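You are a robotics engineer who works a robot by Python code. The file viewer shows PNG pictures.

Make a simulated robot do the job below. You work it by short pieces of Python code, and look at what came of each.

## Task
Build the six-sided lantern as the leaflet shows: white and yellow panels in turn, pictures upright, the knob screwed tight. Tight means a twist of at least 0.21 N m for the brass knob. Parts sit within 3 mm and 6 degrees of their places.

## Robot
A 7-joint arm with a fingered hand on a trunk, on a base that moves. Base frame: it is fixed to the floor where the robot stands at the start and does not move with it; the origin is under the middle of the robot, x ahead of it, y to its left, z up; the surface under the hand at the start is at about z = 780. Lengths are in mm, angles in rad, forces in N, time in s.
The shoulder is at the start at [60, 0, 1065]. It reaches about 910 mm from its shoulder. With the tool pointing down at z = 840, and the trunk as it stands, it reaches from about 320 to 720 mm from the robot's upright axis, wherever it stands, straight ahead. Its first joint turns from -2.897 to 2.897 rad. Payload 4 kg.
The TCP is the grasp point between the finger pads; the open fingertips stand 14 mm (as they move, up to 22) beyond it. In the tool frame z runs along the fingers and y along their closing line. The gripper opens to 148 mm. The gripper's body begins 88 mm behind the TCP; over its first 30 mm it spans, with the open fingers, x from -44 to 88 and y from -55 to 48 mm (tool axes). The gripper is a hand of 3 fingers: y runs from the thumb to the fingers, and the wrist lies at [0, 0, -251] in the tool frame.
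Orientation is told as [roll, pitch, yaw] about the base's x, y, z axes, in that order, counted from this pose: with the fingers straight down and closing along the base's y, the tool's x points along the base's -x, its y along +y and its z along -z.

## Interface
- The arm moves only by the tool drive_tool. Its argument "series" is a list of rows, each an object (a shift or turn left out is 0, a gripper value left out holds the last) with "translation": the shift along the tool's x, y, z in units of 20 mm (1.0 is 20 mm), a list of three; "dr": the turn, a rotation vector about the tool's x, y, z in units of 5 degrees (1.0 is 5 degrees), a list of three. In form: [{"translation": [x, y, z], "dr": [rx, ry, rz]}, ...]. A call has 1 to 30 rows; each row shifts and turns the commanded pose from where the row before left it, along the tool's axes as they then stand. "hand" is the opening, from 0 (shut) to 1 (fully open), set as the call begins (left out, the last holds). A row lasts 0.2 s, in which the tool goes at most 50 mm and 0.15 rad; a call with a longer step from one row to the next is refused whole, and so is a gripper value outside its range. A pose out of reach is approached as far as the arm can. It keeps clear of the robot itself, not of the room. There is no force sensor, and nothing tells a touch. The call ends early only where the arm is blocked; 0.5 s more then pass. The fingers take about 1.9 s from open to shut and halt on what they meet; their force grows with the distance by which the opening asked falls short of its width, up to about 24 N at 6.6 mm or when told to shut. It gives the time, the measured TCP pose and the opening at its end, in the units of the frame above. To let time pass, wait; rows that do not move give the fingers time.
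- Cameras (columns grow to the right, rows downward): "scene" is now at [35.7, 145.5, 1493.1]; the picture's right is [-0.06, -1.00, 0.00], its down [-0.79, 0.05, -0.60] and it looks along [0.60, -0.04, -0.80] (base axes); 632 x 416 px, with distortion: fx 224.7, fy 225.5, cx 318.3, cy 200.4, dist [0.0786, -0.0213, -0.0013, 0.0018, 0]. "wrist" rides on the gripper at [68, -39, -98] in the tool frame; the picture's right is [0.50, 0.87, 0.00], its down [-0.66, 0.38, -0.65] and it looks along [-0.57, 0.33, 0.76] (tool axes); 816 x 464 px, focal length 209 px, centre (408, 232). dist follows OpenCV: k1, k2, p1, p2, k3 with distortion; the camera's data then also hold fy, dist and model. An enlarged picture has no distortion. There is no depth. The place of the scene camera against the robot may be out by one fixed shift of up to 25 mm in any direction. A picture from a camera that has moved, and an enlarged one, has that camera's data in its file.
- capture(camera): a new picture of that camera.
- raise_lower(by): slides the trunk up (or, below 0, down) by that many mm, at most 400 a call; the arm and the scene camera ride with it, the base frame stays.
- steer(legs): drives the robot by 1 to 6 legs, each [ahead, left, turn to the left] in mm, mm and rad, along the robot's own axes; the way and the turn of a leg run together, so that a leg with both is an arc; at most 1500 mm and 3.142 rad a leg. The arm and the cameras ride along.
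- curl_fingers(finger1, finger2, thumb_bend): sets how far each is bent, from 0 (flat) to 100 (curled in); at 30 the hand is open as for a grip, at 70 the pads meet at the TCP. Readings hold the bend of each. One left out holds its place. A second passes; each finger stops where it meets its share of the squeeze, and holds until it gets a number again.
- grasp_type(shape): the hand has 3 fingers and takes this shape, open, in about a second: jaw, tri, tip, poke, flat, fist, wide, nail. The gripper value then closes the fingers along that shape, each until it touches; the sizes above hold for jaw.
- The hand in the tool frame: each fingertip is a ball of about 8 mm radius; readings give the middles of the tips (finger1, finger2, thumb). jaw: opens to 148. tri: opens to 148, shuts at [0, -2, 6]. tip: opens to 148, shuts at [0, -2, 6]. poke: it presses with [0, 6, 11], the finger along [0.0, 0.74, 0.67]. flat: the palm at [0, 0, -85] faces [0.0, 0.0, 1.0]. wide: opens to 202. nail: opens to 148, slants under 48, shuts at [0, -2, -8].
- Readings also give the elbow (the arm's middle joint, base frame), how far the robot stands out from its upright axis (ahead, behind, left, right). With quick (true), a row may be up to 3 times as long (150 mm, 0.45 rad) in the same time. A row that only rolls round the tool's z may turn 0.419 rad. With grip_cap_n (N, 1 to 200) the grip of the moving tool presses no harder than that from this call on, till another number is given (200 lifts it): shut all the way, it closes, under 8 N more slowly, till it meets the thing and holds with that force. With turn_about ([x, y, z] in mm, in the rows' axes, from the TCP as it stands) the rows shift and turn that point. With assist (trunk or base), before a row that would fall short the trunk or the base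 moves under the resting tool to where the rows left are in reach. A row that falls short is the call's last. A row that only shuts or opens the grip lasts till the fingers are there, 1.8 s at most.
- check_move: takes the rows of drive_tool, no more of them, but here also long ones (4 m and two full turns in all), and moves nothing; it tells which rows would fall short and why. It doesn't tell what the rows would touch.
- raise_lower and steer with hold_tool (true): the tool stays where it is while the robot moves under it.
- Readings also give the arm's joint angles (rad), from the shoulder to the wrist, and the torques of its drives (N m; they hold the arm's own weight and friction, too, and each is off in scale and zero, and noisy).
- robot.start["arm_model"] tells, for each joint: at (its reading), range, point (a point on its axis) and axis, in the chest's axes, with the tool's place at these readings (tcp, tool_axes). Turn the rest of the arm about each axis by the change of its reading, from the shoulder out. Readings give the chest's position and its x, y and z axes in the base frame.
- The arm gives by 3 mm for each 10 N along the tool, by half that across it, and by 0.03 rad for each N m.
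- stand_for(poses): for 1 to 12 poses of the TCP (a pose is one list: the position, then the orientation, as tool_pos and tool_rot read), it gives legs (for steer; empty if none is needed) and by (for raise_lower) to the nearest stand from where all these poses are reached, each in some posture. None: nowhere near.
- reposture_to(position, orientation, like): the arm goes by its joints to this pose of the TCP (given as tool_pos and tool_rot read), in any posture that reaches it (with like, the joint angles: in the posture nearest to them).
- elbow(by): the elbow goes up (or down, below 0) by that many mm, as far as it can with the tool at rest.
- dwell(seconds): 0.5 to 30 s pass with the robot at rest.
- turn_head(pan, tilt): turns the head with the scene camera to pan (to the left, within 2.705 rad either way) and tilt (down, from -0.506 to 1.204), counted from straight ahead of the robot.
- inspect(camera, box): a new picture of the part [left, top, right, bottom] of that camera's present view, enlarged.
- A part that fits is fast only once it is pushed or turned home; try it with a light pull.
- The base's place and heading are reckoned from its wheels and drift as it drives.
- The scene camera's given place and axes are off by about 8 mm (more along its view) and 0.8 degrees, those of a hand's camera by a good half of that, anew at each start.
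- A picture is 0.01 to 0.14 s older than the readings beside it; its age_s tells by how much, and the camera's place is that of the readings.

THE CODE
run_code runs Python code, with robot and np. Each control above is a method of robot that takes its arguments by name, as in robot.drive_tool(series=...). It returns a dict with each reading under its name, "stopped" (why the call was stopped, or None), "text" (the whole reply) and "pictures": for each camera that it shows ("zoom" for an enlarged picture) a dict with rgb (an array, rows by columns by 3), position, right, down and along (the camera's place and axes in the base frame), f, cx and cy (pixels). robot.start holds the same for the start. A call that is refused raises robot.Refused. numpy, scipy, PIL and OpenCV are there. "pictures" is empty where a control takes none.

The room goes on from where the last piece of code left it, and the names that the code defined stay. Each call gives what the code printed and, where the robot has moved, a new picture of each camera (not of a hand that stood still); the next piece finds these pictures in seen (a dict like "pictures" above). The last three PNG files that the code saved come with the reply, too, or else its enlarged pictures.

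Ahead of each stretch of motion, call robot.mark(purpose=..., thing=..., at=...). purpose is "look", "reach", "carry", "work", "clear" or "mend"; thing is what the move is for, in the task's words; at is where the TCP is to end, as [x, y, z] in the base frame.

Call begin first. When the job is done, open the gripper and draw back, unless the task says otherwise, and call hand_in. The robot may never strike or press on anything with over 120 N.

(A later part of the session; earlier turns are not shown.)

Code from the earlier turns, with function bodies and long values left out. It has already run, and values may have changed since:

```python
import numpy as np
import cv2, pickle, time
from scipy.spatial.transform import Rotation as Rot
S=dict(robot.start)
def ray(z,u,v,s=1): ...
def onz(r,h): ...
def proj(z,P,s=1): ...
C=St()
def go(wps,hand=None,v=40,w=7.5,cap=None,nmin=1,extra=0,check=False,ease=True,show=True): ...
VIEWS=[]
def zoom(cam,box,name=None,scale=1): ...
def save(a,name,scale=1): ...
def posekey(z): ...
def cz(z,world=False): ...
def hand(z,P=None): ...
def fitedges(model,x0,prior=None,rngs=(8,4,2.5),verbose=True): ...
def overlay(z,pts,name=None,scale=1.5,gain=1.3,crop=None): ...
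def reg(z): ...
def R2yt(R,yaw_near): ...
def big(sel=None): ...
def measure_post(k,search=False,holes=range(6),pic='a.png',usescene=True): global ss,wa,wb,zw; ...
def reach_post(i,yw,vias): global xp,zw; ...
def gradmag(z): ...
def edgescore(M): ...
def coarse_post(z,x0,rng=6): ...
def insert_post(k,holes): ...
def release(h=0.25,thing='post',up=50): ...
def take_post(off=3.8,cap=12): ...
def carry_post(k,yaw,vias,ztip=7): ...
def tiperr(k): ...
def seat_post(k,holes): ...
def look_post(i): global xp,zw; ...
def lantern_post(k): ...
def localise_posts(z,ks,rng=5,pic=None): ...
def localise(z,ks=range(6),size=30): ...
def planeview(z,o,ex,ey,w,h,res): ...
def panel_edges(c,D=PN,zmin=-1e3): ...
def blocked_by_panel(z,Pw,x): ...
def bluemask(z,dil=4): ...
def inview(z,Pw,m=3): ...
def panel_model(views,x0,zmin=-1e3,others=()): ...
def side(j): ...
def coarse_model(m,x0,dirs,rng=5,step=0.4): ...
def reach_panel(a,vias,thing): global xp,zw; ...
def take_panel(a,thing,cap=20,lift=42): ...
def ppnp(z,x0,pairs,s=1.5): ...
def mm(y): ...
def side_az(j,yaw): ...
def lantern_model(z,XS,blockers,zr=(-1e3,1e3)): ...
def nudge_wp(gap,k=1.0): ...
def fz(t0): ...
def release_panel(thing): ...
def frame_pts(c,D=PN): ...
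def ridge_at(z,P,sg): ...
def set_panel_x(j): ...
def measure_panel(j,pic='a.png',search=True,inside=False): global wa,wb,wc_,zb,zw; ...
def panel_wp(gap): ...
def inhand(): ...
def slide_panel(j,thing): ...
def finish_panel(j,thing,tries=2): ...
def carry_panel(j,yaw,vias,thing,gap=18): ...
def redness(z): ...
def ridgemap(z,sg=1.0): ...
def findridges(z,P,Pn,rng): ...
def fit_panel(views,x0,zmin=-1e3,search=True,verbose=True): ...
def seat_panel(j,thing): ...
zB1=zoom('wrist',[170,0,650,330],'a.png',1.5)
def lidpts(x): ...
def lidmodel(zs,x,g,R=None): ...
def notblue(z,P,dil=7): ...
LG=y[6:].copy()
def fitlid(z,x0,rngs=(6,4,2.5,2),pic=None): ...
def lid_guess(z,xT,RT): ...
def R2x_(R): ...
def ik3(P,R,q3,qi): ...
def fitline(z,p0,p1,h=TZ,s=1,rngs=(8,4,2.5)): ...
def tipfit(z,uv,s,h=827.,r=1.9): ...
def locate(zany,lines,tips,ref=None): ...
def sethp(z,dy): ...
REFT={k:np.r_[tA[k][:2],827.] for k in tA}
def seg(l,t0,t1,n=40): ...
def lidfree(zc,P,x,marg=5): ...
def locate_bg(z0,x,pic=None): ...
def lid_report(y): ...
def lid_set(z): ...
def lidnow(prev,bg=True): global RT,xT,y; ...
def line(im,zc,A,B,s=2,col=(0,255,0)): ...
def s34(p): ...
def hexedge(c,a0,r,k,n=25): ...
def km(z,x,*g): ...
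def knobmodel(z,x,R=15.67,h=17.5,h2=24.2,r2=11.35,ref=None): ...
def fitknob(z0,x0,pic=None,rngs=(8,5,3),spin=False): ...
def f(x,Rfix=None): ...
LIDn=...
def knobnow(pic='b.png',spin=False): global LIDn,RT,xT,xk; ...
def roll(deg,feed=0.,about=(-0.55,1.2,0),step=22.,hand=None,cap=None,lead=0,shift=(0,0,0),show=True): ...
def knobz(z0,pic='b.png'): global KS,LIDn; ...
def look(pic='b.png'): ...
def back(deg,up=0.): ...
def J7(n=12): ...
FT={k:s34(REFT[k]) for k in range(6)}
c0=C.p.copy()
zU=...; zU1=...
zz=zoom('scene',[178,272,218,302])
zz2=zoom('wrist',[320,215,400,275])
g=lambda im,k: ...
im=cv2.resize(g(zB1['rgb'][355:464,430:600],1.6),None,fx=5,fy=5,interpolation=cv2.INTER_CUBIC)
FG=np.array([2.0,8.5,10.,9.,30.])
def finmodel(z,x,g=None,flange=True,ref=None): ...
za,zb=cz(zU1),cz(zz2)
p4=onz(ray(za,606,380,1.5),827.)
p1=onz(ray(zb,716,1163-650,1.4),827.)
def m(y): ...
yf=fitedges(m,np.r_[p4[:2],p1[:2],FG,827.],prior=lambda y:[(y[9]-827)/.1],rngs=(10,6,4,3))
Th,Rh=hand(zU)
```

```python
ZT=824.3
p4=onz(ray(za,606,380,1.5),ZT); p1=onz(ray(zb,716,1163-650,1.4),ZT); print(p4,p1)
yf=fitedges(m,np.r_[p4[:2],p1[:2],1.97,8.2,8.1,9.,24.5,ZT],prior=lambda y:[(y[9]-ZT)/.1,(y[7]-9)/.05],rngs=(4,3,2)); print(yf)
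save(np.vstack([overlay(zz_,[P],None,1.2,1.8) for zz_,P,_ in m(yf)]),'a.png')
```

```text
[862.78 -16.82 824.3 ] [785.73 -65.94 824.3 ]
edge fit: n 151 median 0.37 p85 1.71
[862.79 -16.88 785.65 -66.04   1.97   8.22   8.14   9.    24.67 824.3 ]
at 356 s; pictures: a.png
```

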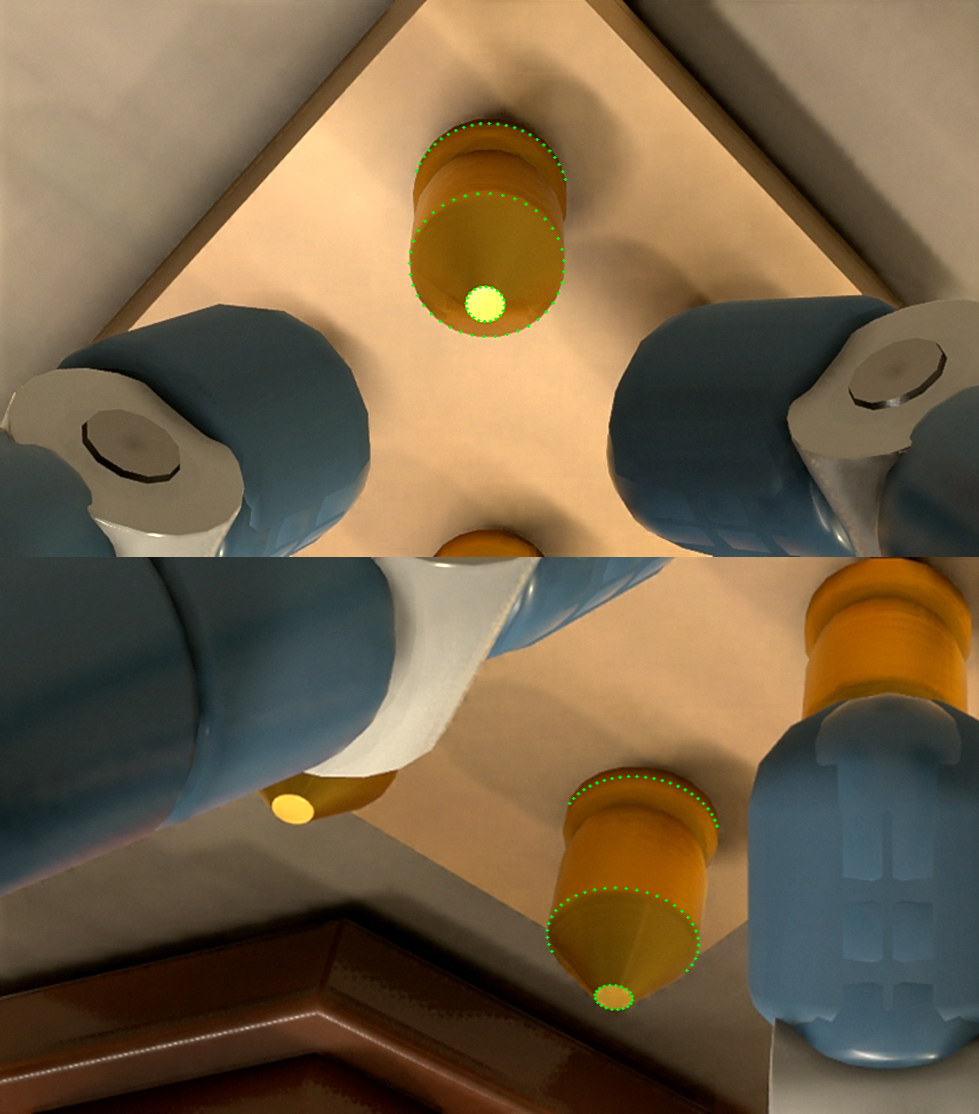

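```python
FG=np.array([1.97,8.22,8.14,8.9,26.3])
def fitfin(z0,x0,pic=None,free_z=True,tilt=0.01,search=3.,flange=False,zsig=1.0):
    zc=cz(z0); q=proj(zc,x0[:3]-[0,0,12])[0]; z=zoom('wrist',[q[0]-53,q[1]-30,q[0]+53,q[1]+30]); zc=cz(z); Th,Rh=hand(z)
    def mk_(x0):
        mk=notblue(zc,finmodel(zc,x0,flange=flange)[0],4); return lambda y:[(zc,*[P[mk] for P in finmodel(zc,y,flange=flange,ref=x0)])]
    # the tip's flat face is the brightest spot near the guess
    g=np.arange(-search,search+.01,.25); m=lambda y:[(zc,*[P[:20] for P in finmodel(zc,y,flange=False,ref=x0)])]
    sc=np.array([[edgescore(m(x0+[a,b,0,0,0])) for b in g] for a in g]); i,j=np.unravel_index(sc.argmax(),sc.shape); x0=x0+[g[i],g[j],0,0,0]
    m=mk_(x0); y=fitedges(m,x0,prior=lambda y:np.r_[(y[3:5]-x0[3:5])/tilt,(y[2]-x0[2])/zsig],rngs=(8,5,3,2),verbose=False)
    R=Rot.from_rotvec([y[3],y[4],0]).as_matrix(); xT=Rh.T@(y[:3]-Th); RT=Rh.T@R
    print('finial tip',y[:3],'tilt',np.degrees(y[3:]),'in tool',xT,'axis',np.degrees(RT[:2,2]))
    if pic: overlay(zc,[m(y)[0][1]],pic,1.2,1.7)
    return y,xT,RT
def pic0():
    z=zoom('wrist',[0,0,816,464]); reg(z); return z
xf=np.r_[yf[:2],ZT,0,0]; Th,Rh=hand(zU); GC=np.array([-0.3,0.6])
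cp=C.p+xf[:3]-[0,0,6.5]-Rh[:,:2]@GC-Th; print(cp-C.p)
go([(cp,-158.,(0.05,-0.25))],v=18)
zV=pic0(); xf,xT,RT=fitfin(zV,xf,'a.png',zsig=2)
```

```text
[  1.42   4.55 -47.98]
t 357.3 stop None pos [861.0, -15.3, 817.6] err [-1.27 -0.42  0.58] rerr [-0.16  0.21  0.21] w 26.2 q [-0.045, 1.353, -0.768, 1.012, 0.885, 1.068, 0.658] chest [200.7, 52.5, 1156.3]
finial tip [862.13 -15.97 823.31] tilt [ 0.27 -0.36] in tool [ 0.23  1.29 -5.7 ] axis [-0.41  0.19]
at 357 s; pictures: scene, wrist, a.png
```

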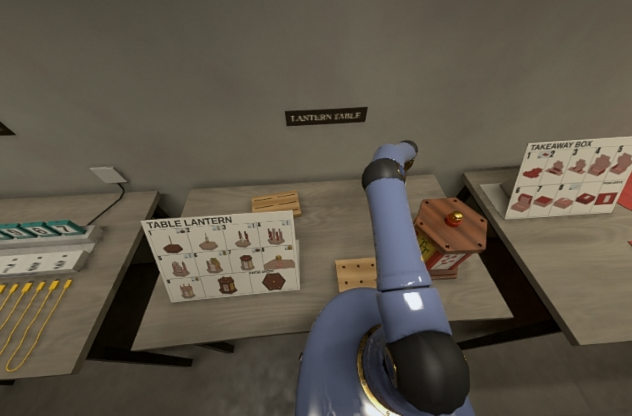

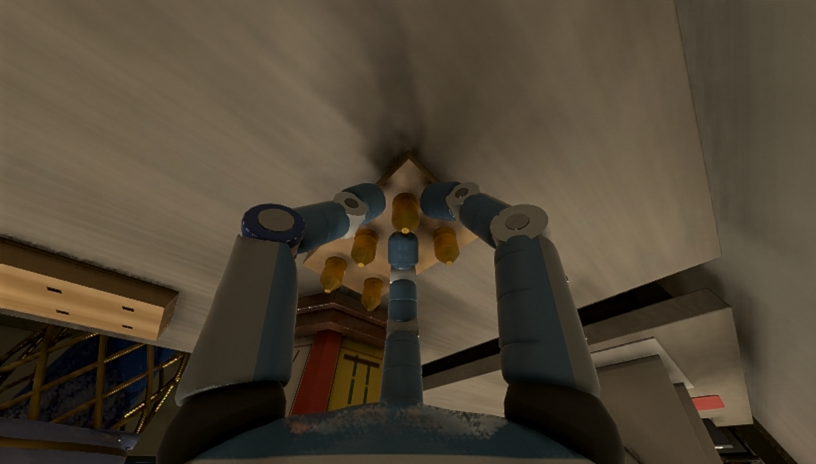

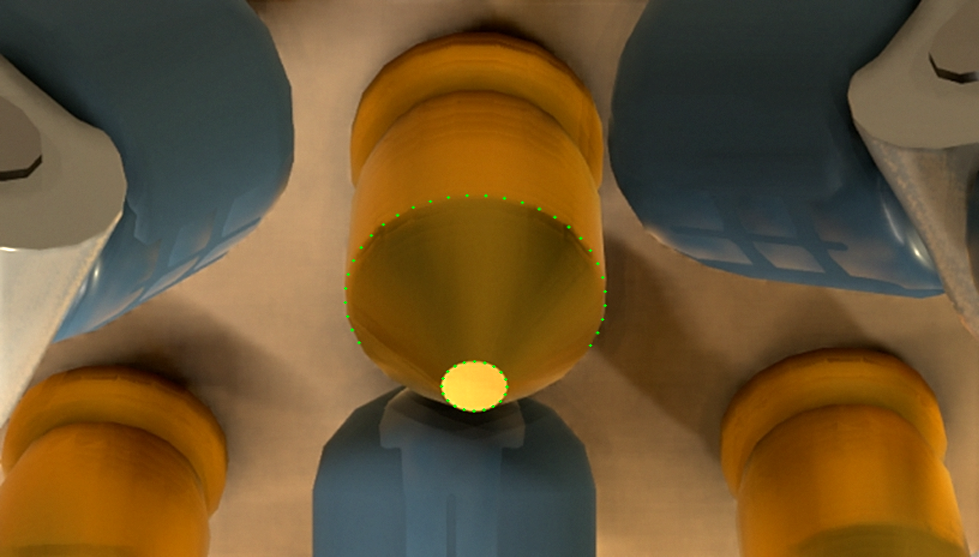

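```python
Th,Rh=hand(zV); cp=C.p+xf[:3]-[0,0,7.3]-Rh[:,:2]@GC-Th; print(cp-C.p)
go([(cp,C.yaw,C.tilt)],hand=0.0,cap=10,v=2,extra=3,ease=False); print(S['fingertips'])
zW=pic0(); xf,xT,RT=fitfin(zW,xf,'a.png',zsig=2)
```

```text
[ 0.75 -0.43 -1.59]
t 358.5 stop None pos [861.0, -14.7, 815.9] err [-2.01  0.61  0.47] rerr [-0.14  0.15  0.21] w 14.4 q [-0.044, 1.356, -0.766, 1.011, 0.885, 1.066, 0.658] chest [200.8, 52.4, 1156.2]
[[13.3, 7.1, 4.8], [-12.0, 7.2, 5.4], [0.0, -12.6, 5.4]]
finial tip [863.04 -14.53 823.62] tilt [ 0.2  -0.25] in tool [ 1.34 -0.09 -7.07] axis [-0.16  0.18]
at 358 s; pictures: scene, wrist, a.png
```

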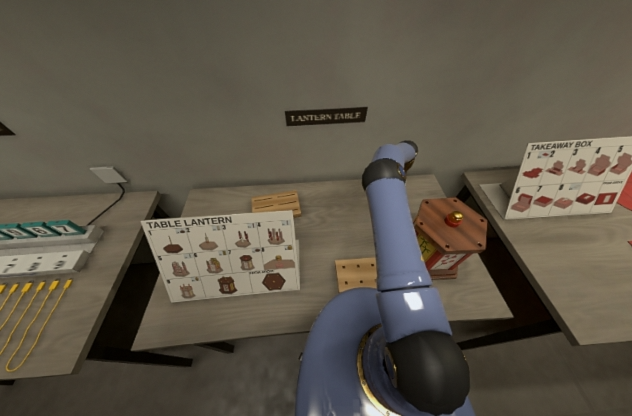

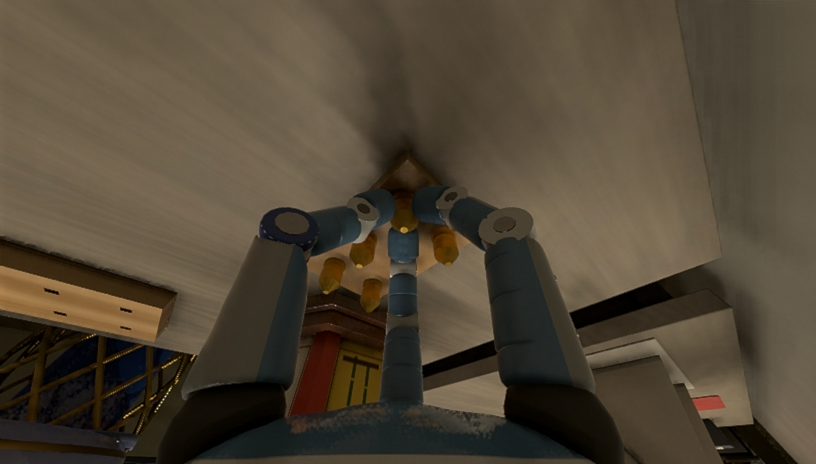

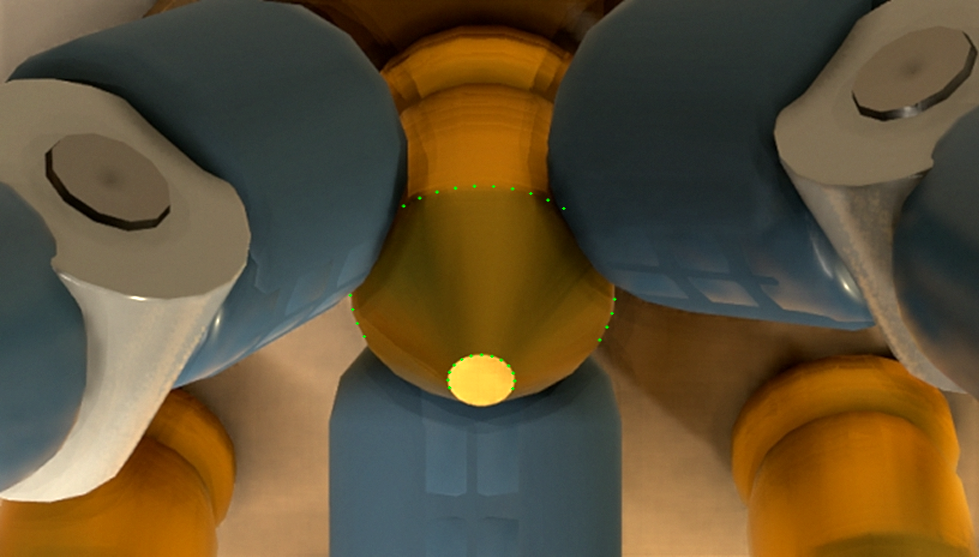

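```python
def lhole(k,L=None):
    L=LIDn if L is None else L; R=Rot.from_rotvec([L[3],L[4],0]).as_matrix(); a=L[5]+np.radians(60*k); return L[:3]+R@np.array([np.cos(a),np.sin(a),0])*89.97
LIDn=np.r_[638.1,-142.9,989.8,0,0,np.radians(39.15)]
def fin_guess(z,xT,RT):
    Th,Rh=hand(z); return np.r_[Th+Rh@xT,R2x_(Rh@RT)[:2]]
H=lhole(3); robot.mark(purpose='carry',thing='finial',at=[float(H[0]),float(H[1]),1009.])
go([(C.p+[0,0,26],C.yaw,C.tilt)],v=10)
zX=pic0(); xf,xT,RT=fitfin(zX,fin_guess(zX,xT,RT),'a.png',zsig=1)
z1=zoom('wrist',[350,150,456,250],'b.png',1.4)
```

```text
t 359.6 stop None pos [862.2, -14.0, 842.7] err [-0.81  1.31  1.27] rerr [-0.14  0.15  0.21] w 14.5 q [-0.058, 1.302, -0.777, 1.042, 0.866, 1.091, 0.656] chest [201.0, 52.5, 1156.3]
finial tip [863.91 -14.4  849.37] tilt [ 0.05 -0.16] in tool [ 0.94  0.07 -6.55] axis [-0.05  0.1 ]
at 360 s; pictures: scene, wrist, a.png, b.png
```

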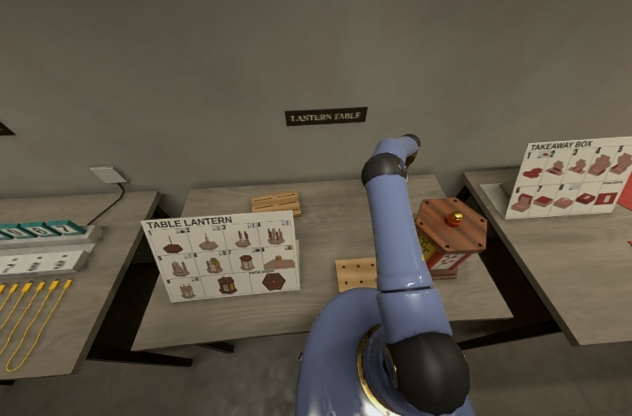

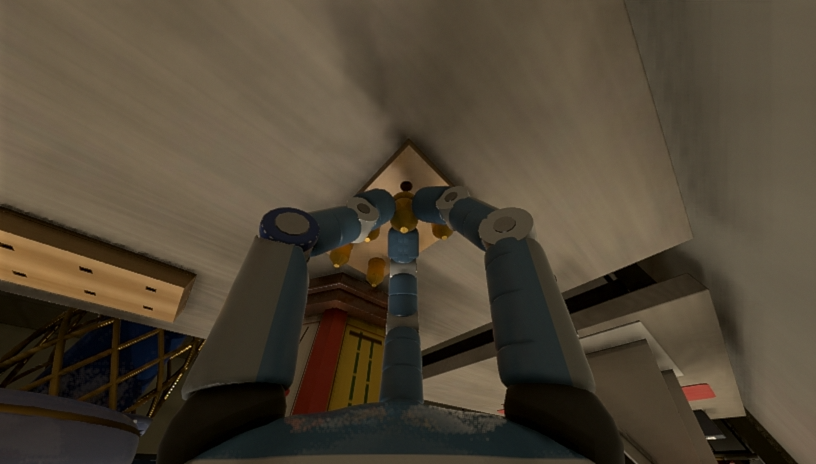

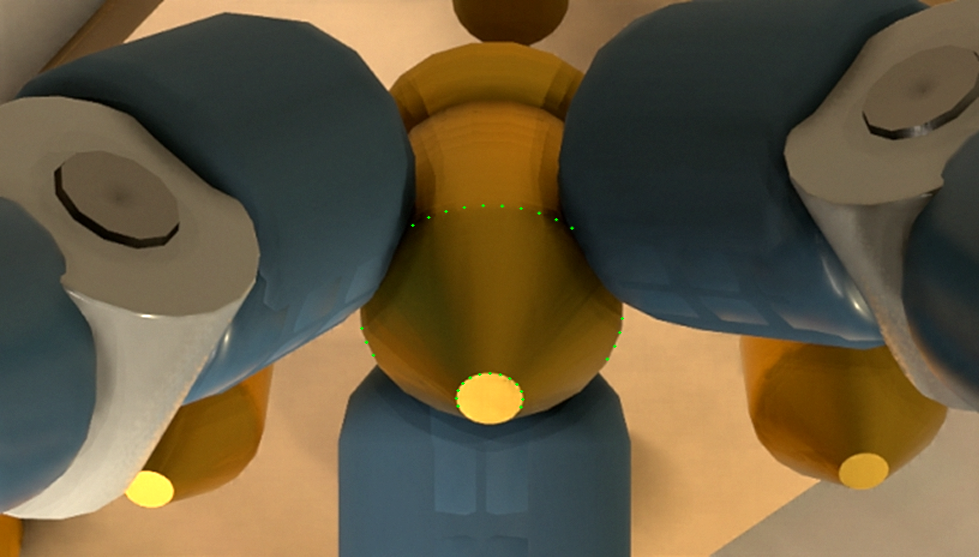

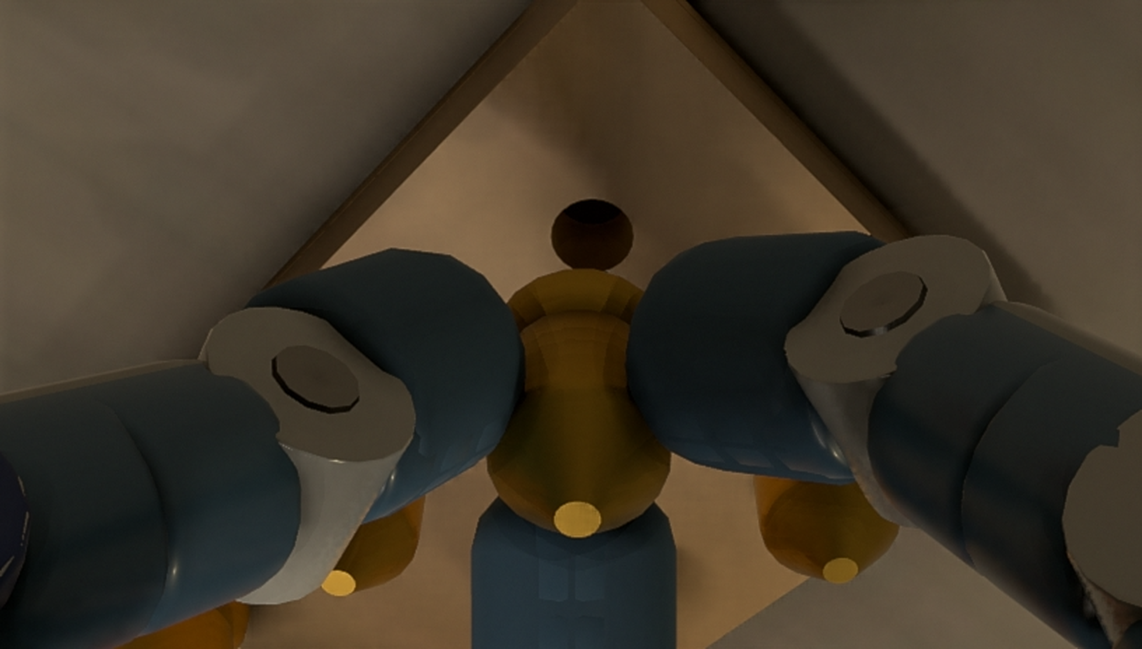

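```python
zv=[v for v in VIEWS if v['cam']=='wrist' and posekey(v)==posekey(zV) and v['f']>1000][0]; zc=cz(zv)
x0=np.array([862.13,-15.97,823.31,0,0])
def mm(y): return [(zc,*finmodel(zc,np.r_[y[:2],823.31,0,0],y[2:],ref=x0))]
yv=fitedges(mm,np.r_[x0[:2],1.97,8.22,8.14,8.9,26.5],rngs=(8,5,3,2)); print(yv); overlay(zc,[mm(yv)[0][1]],'b.png',1.2,1.7)
FG=yv[2:].copy()
xf,xT,RT=fitfin(zX,xf,'c.png',flange=True,tilt=0.05,zsig=1,search=1)
def lidfit(z0,pic=None,rng=4):
    global LIDn
    Z=[cz(zoom('wrist',b)) for b in([150,0,500,200],[320,0,670,200],[230,120,590,325])]
    P=lidmodel([(Z[0],slice(None))],LIDn,LG)[0][1]; mk=[]
    for zc in Z:
        m_=notblue(zc,P); m_[-64:]=False
        # not behind the knob, the held finial or the finials already set
        for c,r,h in [(LIDn[:3],21,43)]+[(lhole(k),10,27) for k in DONE]+([(xf[:3]-[0,0,35],10,35)] if HOLD else []):
            o=zc['position']
            for hh in np.linspace(0,h,6): m_&=np.linalg.norm((o+(P-o)*((c[2]+hh-o[2])/(P[:,2]-o[2]))[:,None]-c)[:,:2],axis=1)>r
        mk.append(m_)
    zs_=[(zc,m_) for zc,m_ in zip(Z,mk) if m_.sum()>0]; g=np.arange(-rng,rng+.1,.75)
    sc=np.array([[edgescore(lidmodel(zs_,LIDn+[a,b,0,0,0,0],LG)) for b in g] for a in g]); i,j=np.unravel_index(sc.argmax(),sc.shape)
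    x0=LIDn+[g[i],g[j],0,0,0,0]; L=fitedges(lambda y:lidmodel(zs_,y,LG),x0,prior=lambda y:np.r_[y[3:5]/0.003,(y[2]-989.8)/1.],rngs=(7,4,2.5,2))
    if pic: overlay(cz(z0),[e[1] for e in lidmodel(zs_,L,LG)],pic,1.5,1.3)
    print('lid',L[:3],np.degrees(L[3:])); LIDn=L; return L
DONE=[]; HOLD=True
def pegoff(k):
    R=Rot.from_rotvec([xf[3],xf[4],0]).as_matrix(); e=xf[:3]-R[:,2]*(FG[4]+7); H=lhole(k); d=e-H
    print('peg end off hole',d[:2],'flange over lid %.1f'%(xf[2]-FG[4]-H[2])); return d
def fin_wp(z,k,h,tiltgain=0.7):
    Th,Rh=hand(z); R=Rh@RT; ax=R[:,2]; dR=Rot.from_rotvec(np.cross(ax,[0,0,1])*tiltgain).as_matrix()
    e=Th+Rh@xT-ax*(FG[4]+7); Tn=lhole(k)+[0,0,h-7]-dR@(e-Th); yw,tl=R2yt(dR@C.R,C.yaw); return (C.p+Tn-Th,yw,tl)
wp=fin_wp(zX,3,20); print(wp)
go([(np.array([852.,-22.,990.]),-158.,C.tilt),(np.array([765.,-75.,1072.]),-158.,wp[2]),(np.array([625.,-160.,1078.]),-158.,wp[2]),(np.r_[wp[0][:2]+[5,4],1055],wp[1],wp[2]),wp],v=45)
zY=pic0(); xf,xT,RT=fitfin(zY,fin_guess(zY,xT,RT),'c.png',flange=True,tilt=0.05,zsig=1,search=1.5); lidfit(zY,'a.png'); pegoff(3)
```

```text
edge fit: n 74 median 0.26 p85 0.92
[862.13 -15.97   1.96   8.22   8.16   8.75  26.5 ]
finial tip [863.91 -14.4  849.37] tilt [-0.21 -0.  ] in tool [ 0.94  0.07 -6.55] axis [ 0.19 -0.08]
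(array([ 567.43, -200.56, 1028.36]), np.float64(-158.00031508382216), array([ 0.19, -0.25]))
t 362.9 stop None pos [567.5, -200.4, 1029.1] err [0.07 0.16 0.74] rerr [-0.28  0.15  0.21] w 14.1 q [0.009, 0.531, -1.089, 1.984, 0.574, 0.974, -0.033] chest [200.9, 52.6, 1155.0]
finial tip [ 568.29 -199.19 1036.11] tilt [-1.22 -0.94] in tool [ 0.89 -0.49 -6.54] axis [-0.32 -1.43]
edge fit: n 165 median 0.2 p85 0.92
lid [ 638.76 -143.56  989.51] [-0.03  0.01 39.07]
peg end off hole [-0.07  0.35] flange over lid 20.1
at 363 s; pictures: scene, wrist, b.png, c.png, a.png
```

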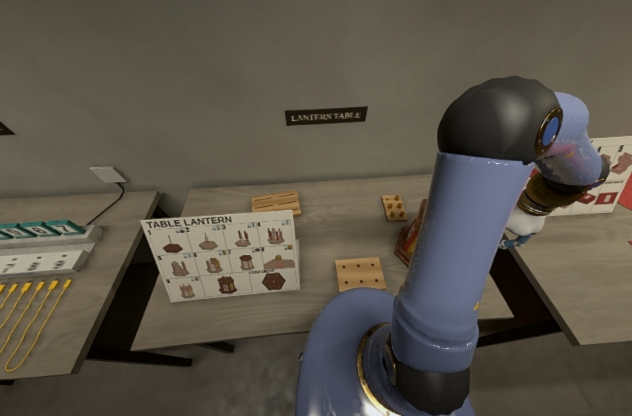

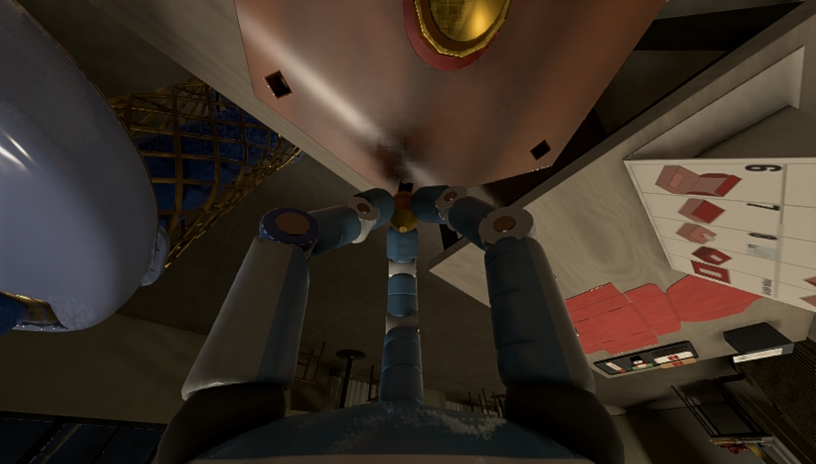

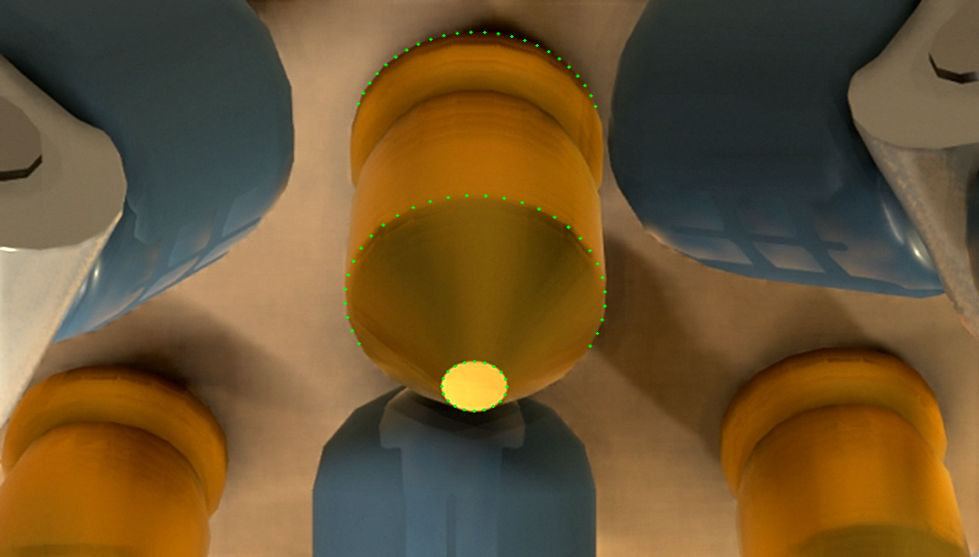

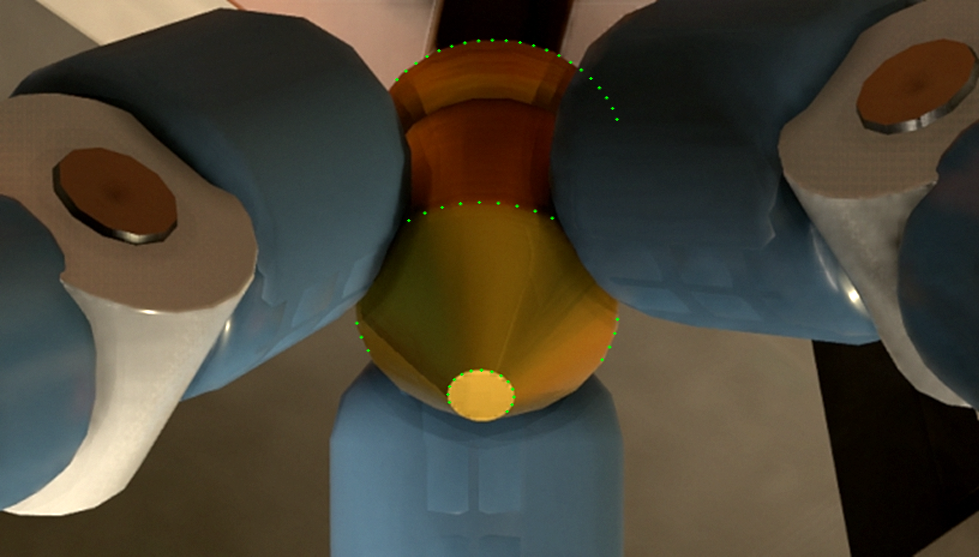

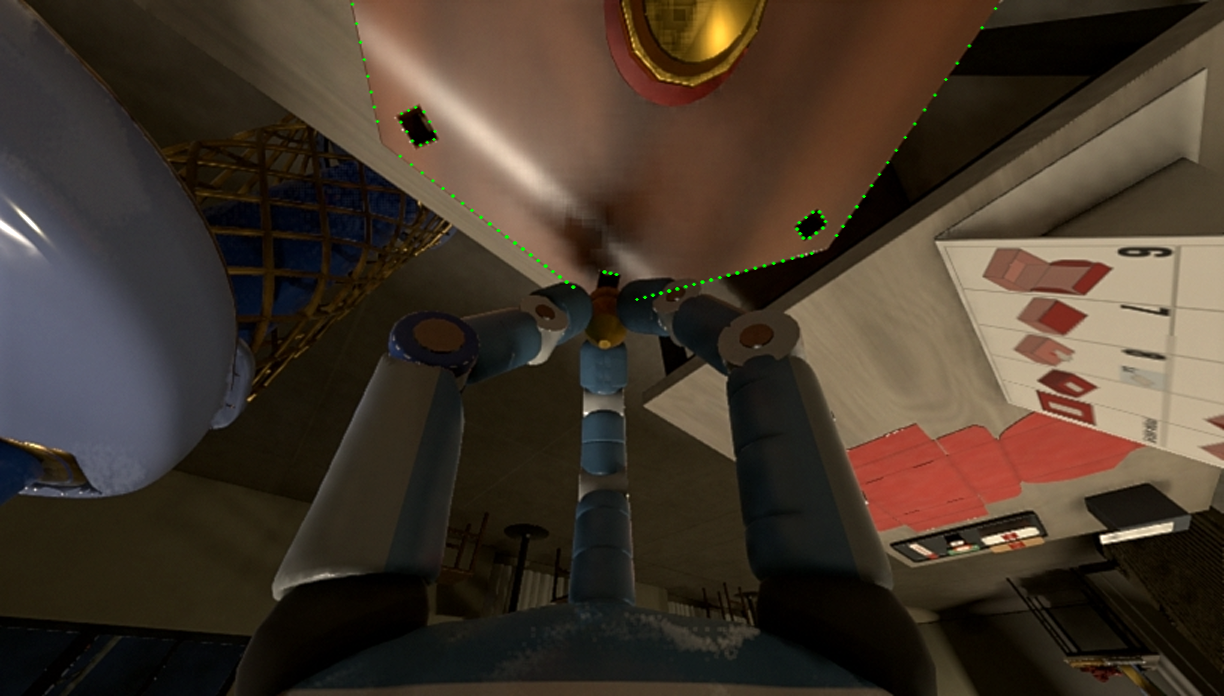

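```python
def fin_look(k,pic=True):
    global xf,xT,RT
    z=pic0(); xf,xT,RT=fitfin(z,fin_guess(z,xT,RT),'c.png' if pic else None,flange=True,tilt=0.05,zsig=1,search=1.5); lidfit(z,None,3); d=pegoff(k); return z,d
go([fin_wp(zY,3,10.5)],v=6,nmin=2); t0=np.array(S['joint torques']); zY,d=fin_look(3)
```

```text
t 363.8 stop None pos [566.5, -201.0, 1022.1] err [-1.3   0.31  3.29] rerr [-0.34 -0.18 -0.19] w 14.0 q [0.038, 0.553, -1.063, 1.977, 0.595, 0.977, -0.042] chest [200.9, 52.5, 1155.0]
finial tip [ 567.44 -200.77 1028.12] tilt [-0.49 -0.72] in tool [ 0.88 -0.46 -6.55] axis [-0.44 -1.49]
edge fit: n 149 median 0.22 p85 1.51
lid [ 637.45 -143.97  990.53] [ 0.03 -0.04 39.17]
peg end off hole [ 0.15 -0.25] flange over lid 11.2
at 364 s; pictures: scene, wrist, c.png
```

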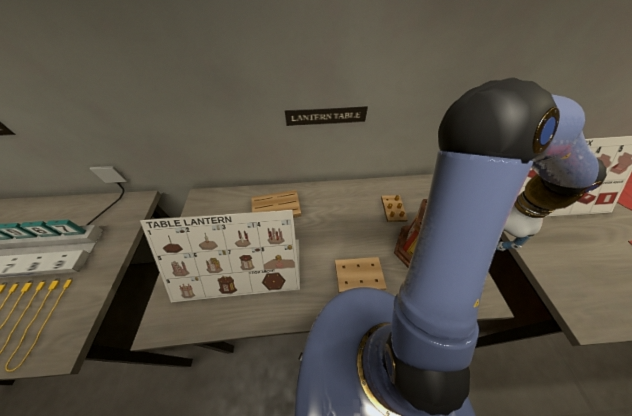

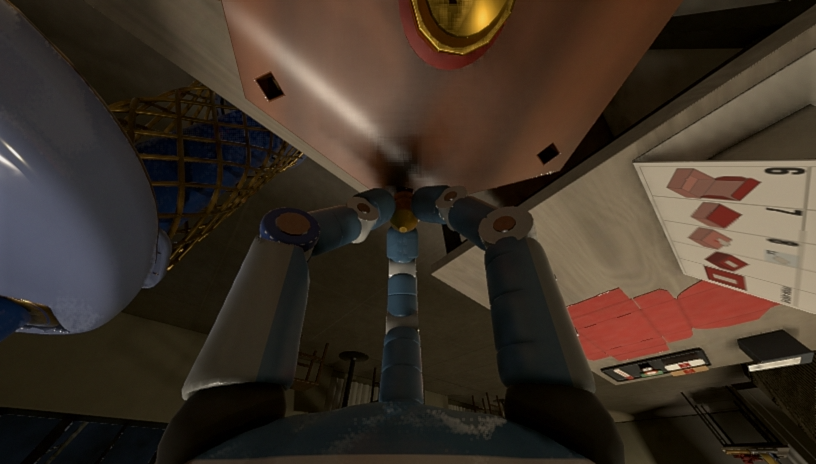

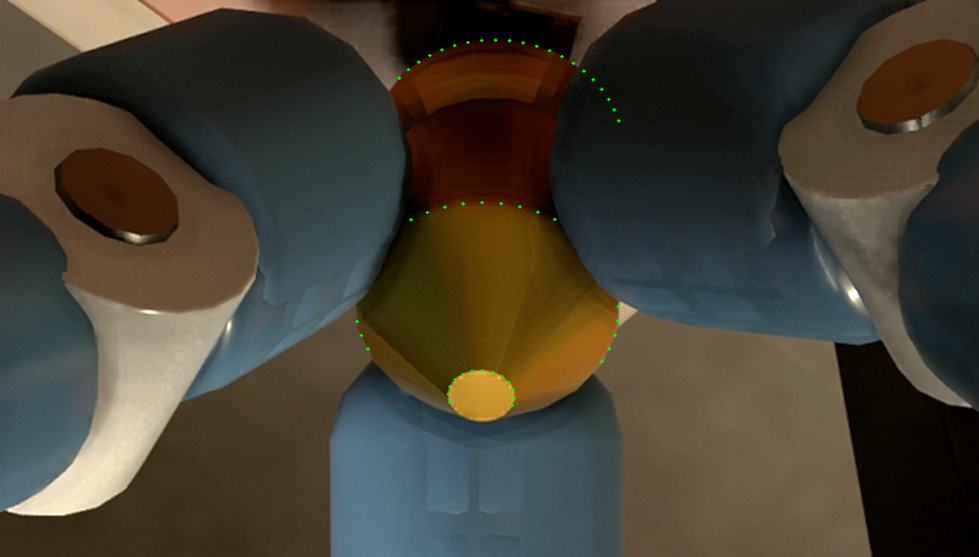

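```python
go([(C.p+[-0.1,0.1,-8.5],C.yaw,C.tilt)],v=3,nmin=2); print('fz',fz(t0)); zY,d=fin_look(3)
```

```text
t 364.7 stop None pos [566.9, -202.0, 1011.3] err [-0.8  -0.79  0.99] rerr [-0.23 -0.14 -0.19] w 13.4 q [0.052, 0.567, -1.045, 1.988, 0.611, 0.958, -0.054] chest [201.1, 52.6, 1155.0]
fz -0.6029468474614157
finial tip [ 567.7  -200.72 1018.29] tilt [-0.93  0.04] in tool [ 0.44 -0.18 -6.04] axis [ 0.43 -1.68]
edge fit: n 126 median 0.2 p85 0.45
lid [ 637.4  -144.08  989.79] [-0.03 -0.02 39.28]
peg end off hole [-0.08 -0.21] flange over lid 2.0
at 365 s; pictures: scene, wrist, c.png
```

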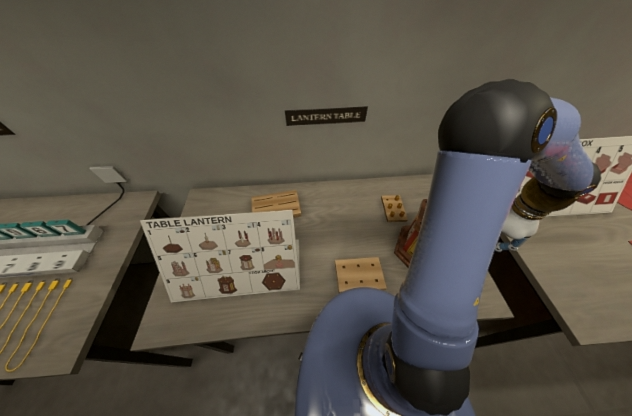

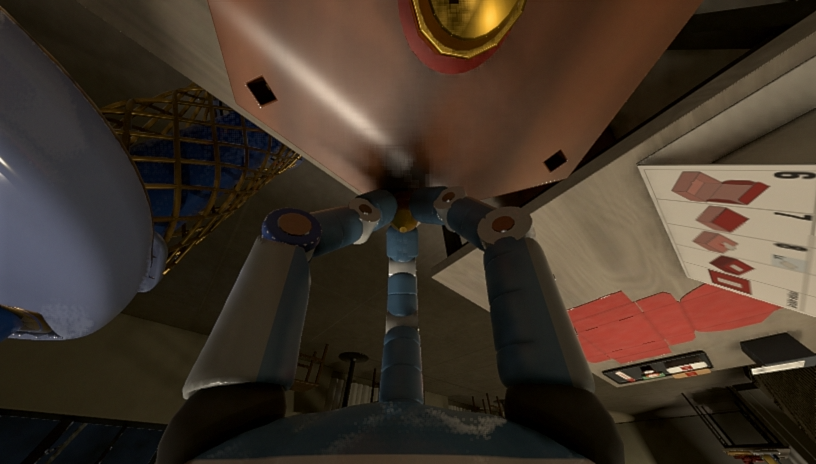

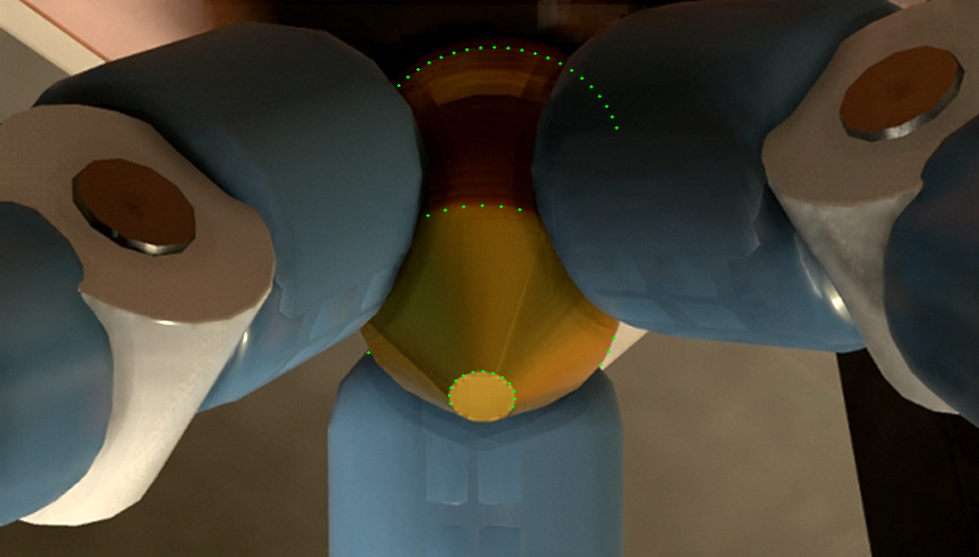

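```python
robot.mark(purpose='work',thing='finial',at=[float(C.p[0]),float(C.p[1]),1009.])
go([(C.p+[0,0,-5],C.yaw,C.tilt)],v=2.5,nmin=2); print('fz',fz(t0)); zY,d=fin_look(3)
```

```text
t 365.6 stop None pos [566.5, -200.7, 1010.0] err [-1.2   0.51  4.69] rerr [-0.3  -0.29 -0.19] w 14.1 q [0.058, 0.571, -1.04, 1.99, 0.616, 0.951, -0.059] chest [200.7, 52.9, 1155.1]
fz 4.757464777807765
finial tip [ 567.42 -200.92 1016.2 ] tilt [-0.88  0.69] in tool [ 0.33 -0.01 -6.43] axis [ 1.11 -1.29]
edge fit: n 121 median 0.18 p85 0.52
lid [ 637.51 -143.83  989.23] [-0.01 -0.07 39.31]
peg end off hole [-0.88 -0.6 ] flange over lid 0.5
at 366 s; pictures: scene, wrist, c.png
```

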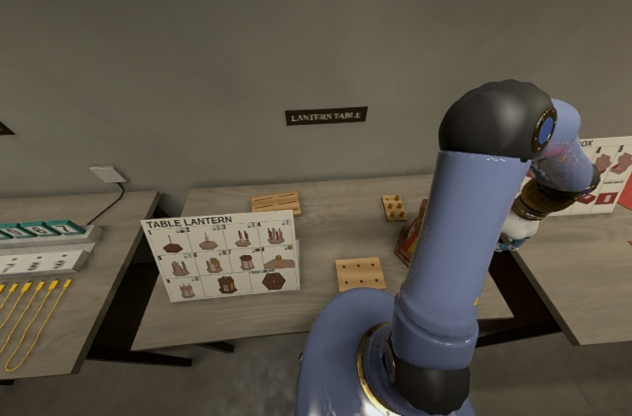

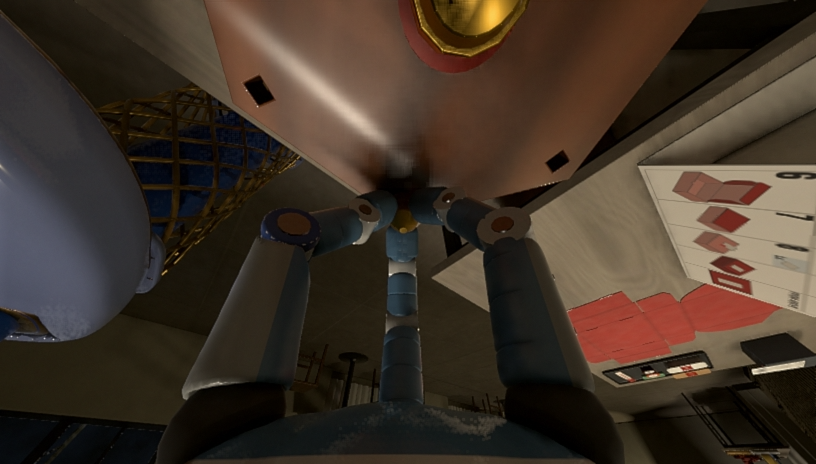

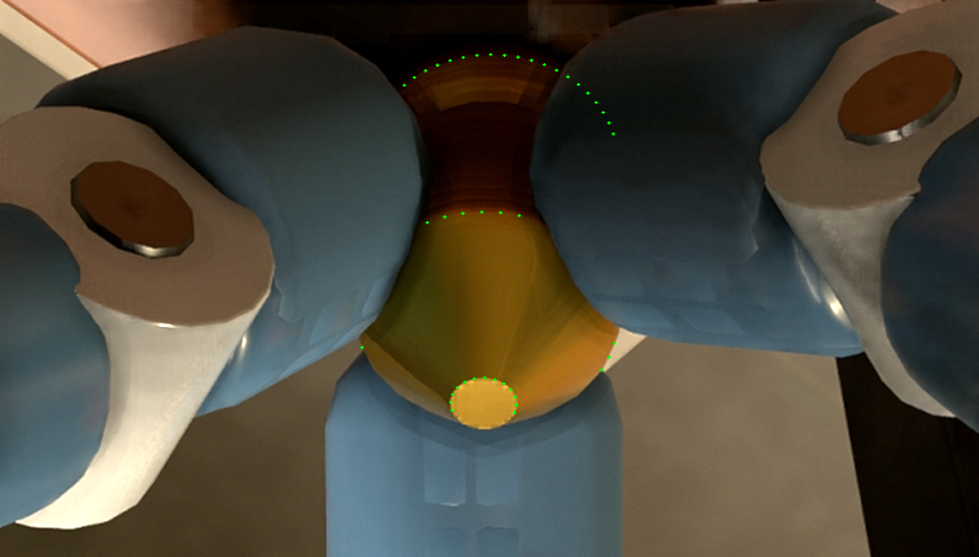

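```python
go([(C.p+[0,0,-4],C.yaw,C.tilt)],v=2,nmin=2); print('fz',fz(t0)); zY,d=fin_look(3)
```

```text
t 366.5 stop None pos [566.2, -201.7, 1008.4] err [-1.5  -0.49  7.09] rerr [-0.4  -0.33 -0.25] w 15.4 q [0.063, 0.572, -1.035, 1.991, 0.621, 0.946, -0.065] chest [201.3, 53.6, 1155.6]
fz 12.391205158282247
finial tip [ 567.63 -200.63 1017.89] tilt [-1.13  0.84] in tool [ 1.15 -0.4  -8.77] axis [ 1.38 -1.41]
edge fit: n 122 median 0.21 p85 0.5
lid [ 637.48 -144.02  990.28] [-0.01 -0.09 39.22]
peg end off hole [-0.63 -0.39] flange over lid 1.2
at 366 s; pictures: scene, wrist, c.png
```

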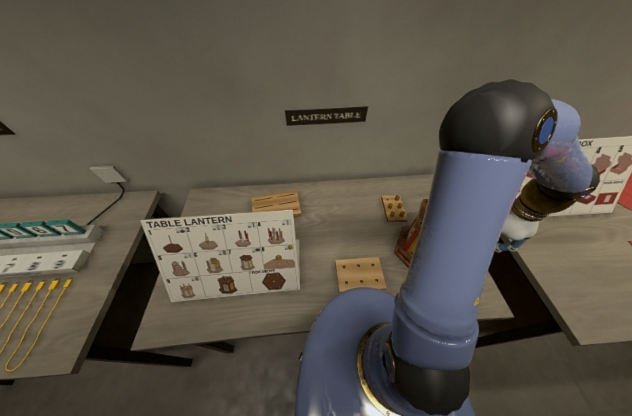

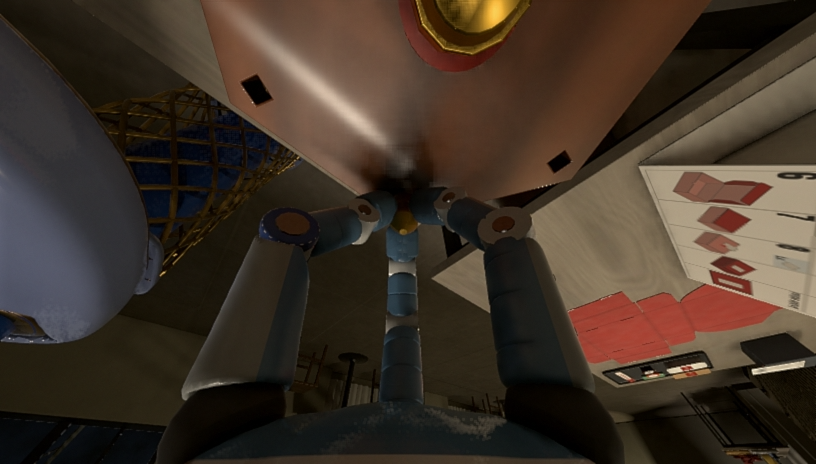

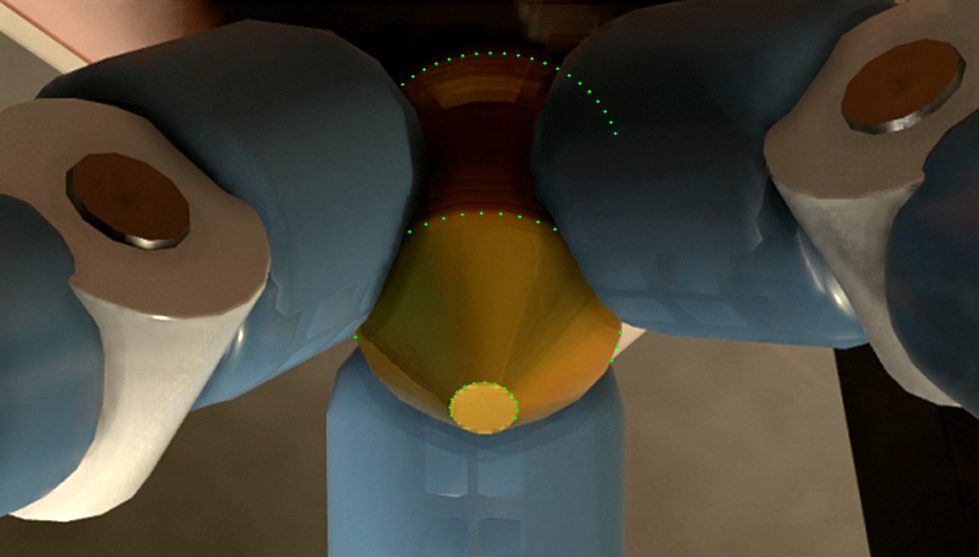

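```python
def fin_release(unload):
    robot.mark(purpose='clear',thing='finial',at=[float(C.p[0]),float(C.p[1]),1060.])
    go([(C.p+[0,0,unload],C.yaw)],hand=0.17,v=unload/2,extra=1,ease=False,show=False); print('width',S['gripper_width']); return S['gripper_width']>21
if fin_release(5):
    DONE.append(3); HOLD=False
    go([(C.p+[0,0,36],C.yaw,(0,0))],v=20,show=False)
    zZ=pic0(); lidfit(zZ); H=lhole(3); xf,_,_=fitfin(zZ,np.r_[H+[0,0,26.8],0,0],'c.png',flange=True,tilt=0.02,zsig=1,search=1.5); pegoff(3)
```

```text
width 23.9
edge fit: n 173 median 0.22 p85 1.23
lid [ 637.45 -145.13  989.87] [-0.09  0.03 39.06]
finial tip [ 567.73 -201.33 1018.82] tilt [ 0.13 -0.19] in tool [ 2.44  0.23 26.41] axis [-0.28  0.19]
peg end off hole [0.25 0.58] flange over lid 2.3
at 368 s; pictures: scene, wrist, c.png
```

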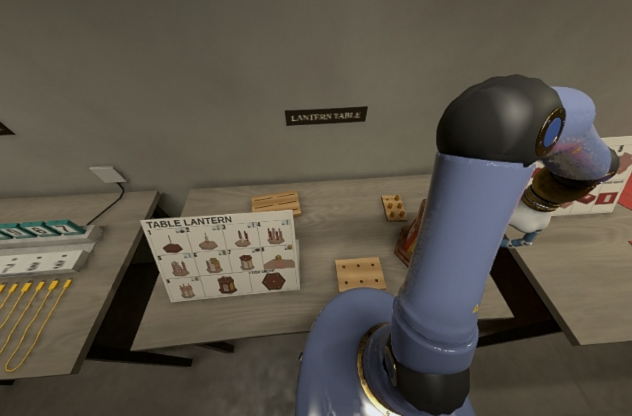

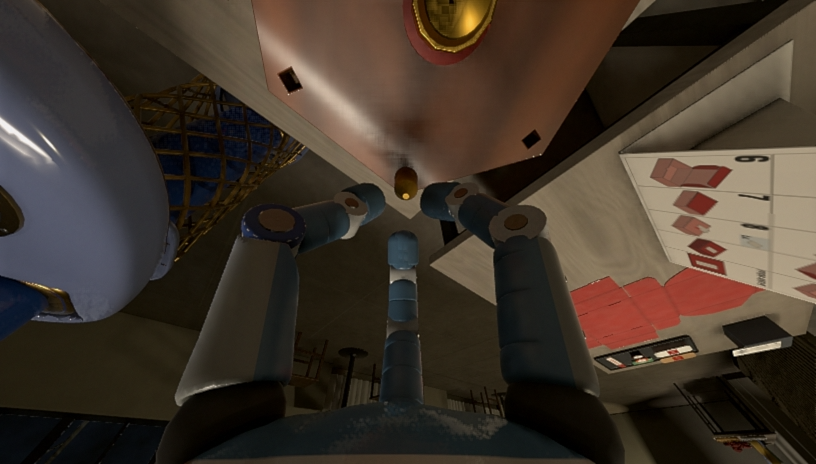

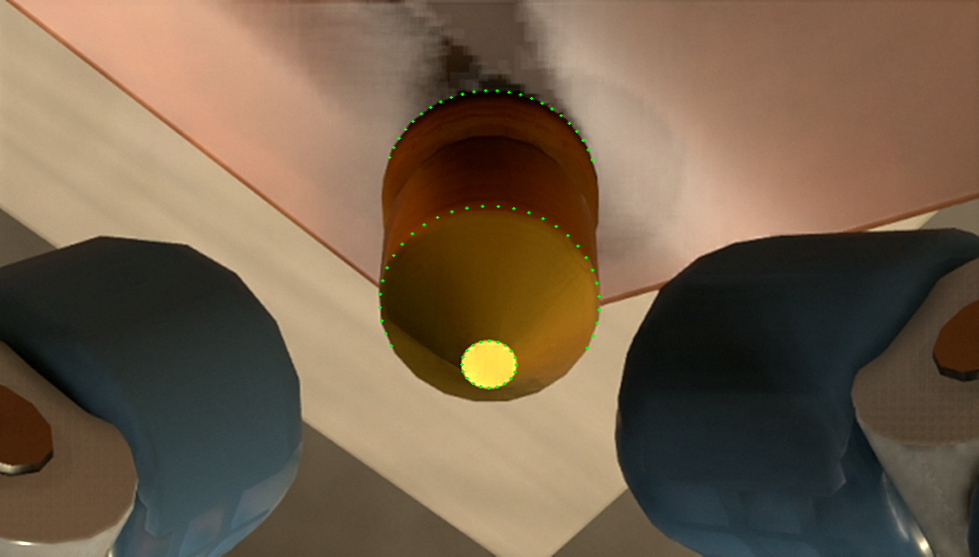

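```python
FSH=np.r_[np.array([862.5,-16.4])-FT[4][:2],823.7-827]
def fin_reach(i,yaw,via):
    global xf,xT,RT,HOLD
    P=FT[i]+FSH; robot.mark(purpose='reach',thing='finial',at=[float(P[0]),float(P[1]),816.])
    go(via+[(np.r_[P[:2],852.],yaw,(0.05,-0.25))],v=45)
    z=pic0(); xf,_,_=fitfin(z,np.r_[P,0,0],'b.png',flange=True,tilt=0.003,zsig=.3,search=4); return z
def fin_down(z):
    global xf,xT,RT
    Th,Rh=hand(z); cp=C.p+xf[:3]-[0,0,7.]-Rh[:,:2]@GC-Th; print(cp-C.p)
    assert np.linalg.norm((cp-C.p)[:2])<6
    go([(cp,C.yaw,C.tilt)],v=16)
    z=pic0(); xf,xT,RT=fitfin(z,xf,'c.png',flange=True,tilt=0.003,zsig=1); return z
GC=np.array([0.3,0.3])
z=fin_reach(5,-158.,[(np.array([600.,-185.,1066.]),-158.,(0,0)),(np.array([745.,-113.,1062.]),-158.,(0,0)),(np.array([852.,-61.,960.]),-158.,(0,0))])
zs=zoom('scene',[440,205,496,247],'a.png',1.6)
z=fin_down(z)
```

```text
t 371.6 stop None pos [867.8, -54.9, 853.7] err [0.34 0.46 1.7 ] rerr [-0.15  0.34 -0.25] w 25.5 q [0.04, 1.311, -0.768, 0.942, 0.826, 1.148, 0.653] chest [201.5, 54.1, 1154.3]
finial tip [868.22 -55.85 823.77] tilt [ 0.06 -0.2 ] in tool [-0.73  1.27 30.24] axis [-0.34  0.05]
[ -0.64  -1.34 -37.23]
t 372.6 stop None pos [865.3, -56.4, 815.7] err [-1.51  0.3   0.93] rerr [-0.25  0.29 -0.25] w 25.5 q [0.044, 1.396, -0.782, 0.915, 0.885, 1.108, 0.639] chest [201.0, 53.3, 1157.5]
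finial tip [867.53 -56.47 823.16] tilt [ 0.04 -0.2 ] in tool [ 1.1   0.73 -7.38] axis [-0.33  0.11]
at 373 s; pictures: scene, wrist, b.png, a.png, c.png
```

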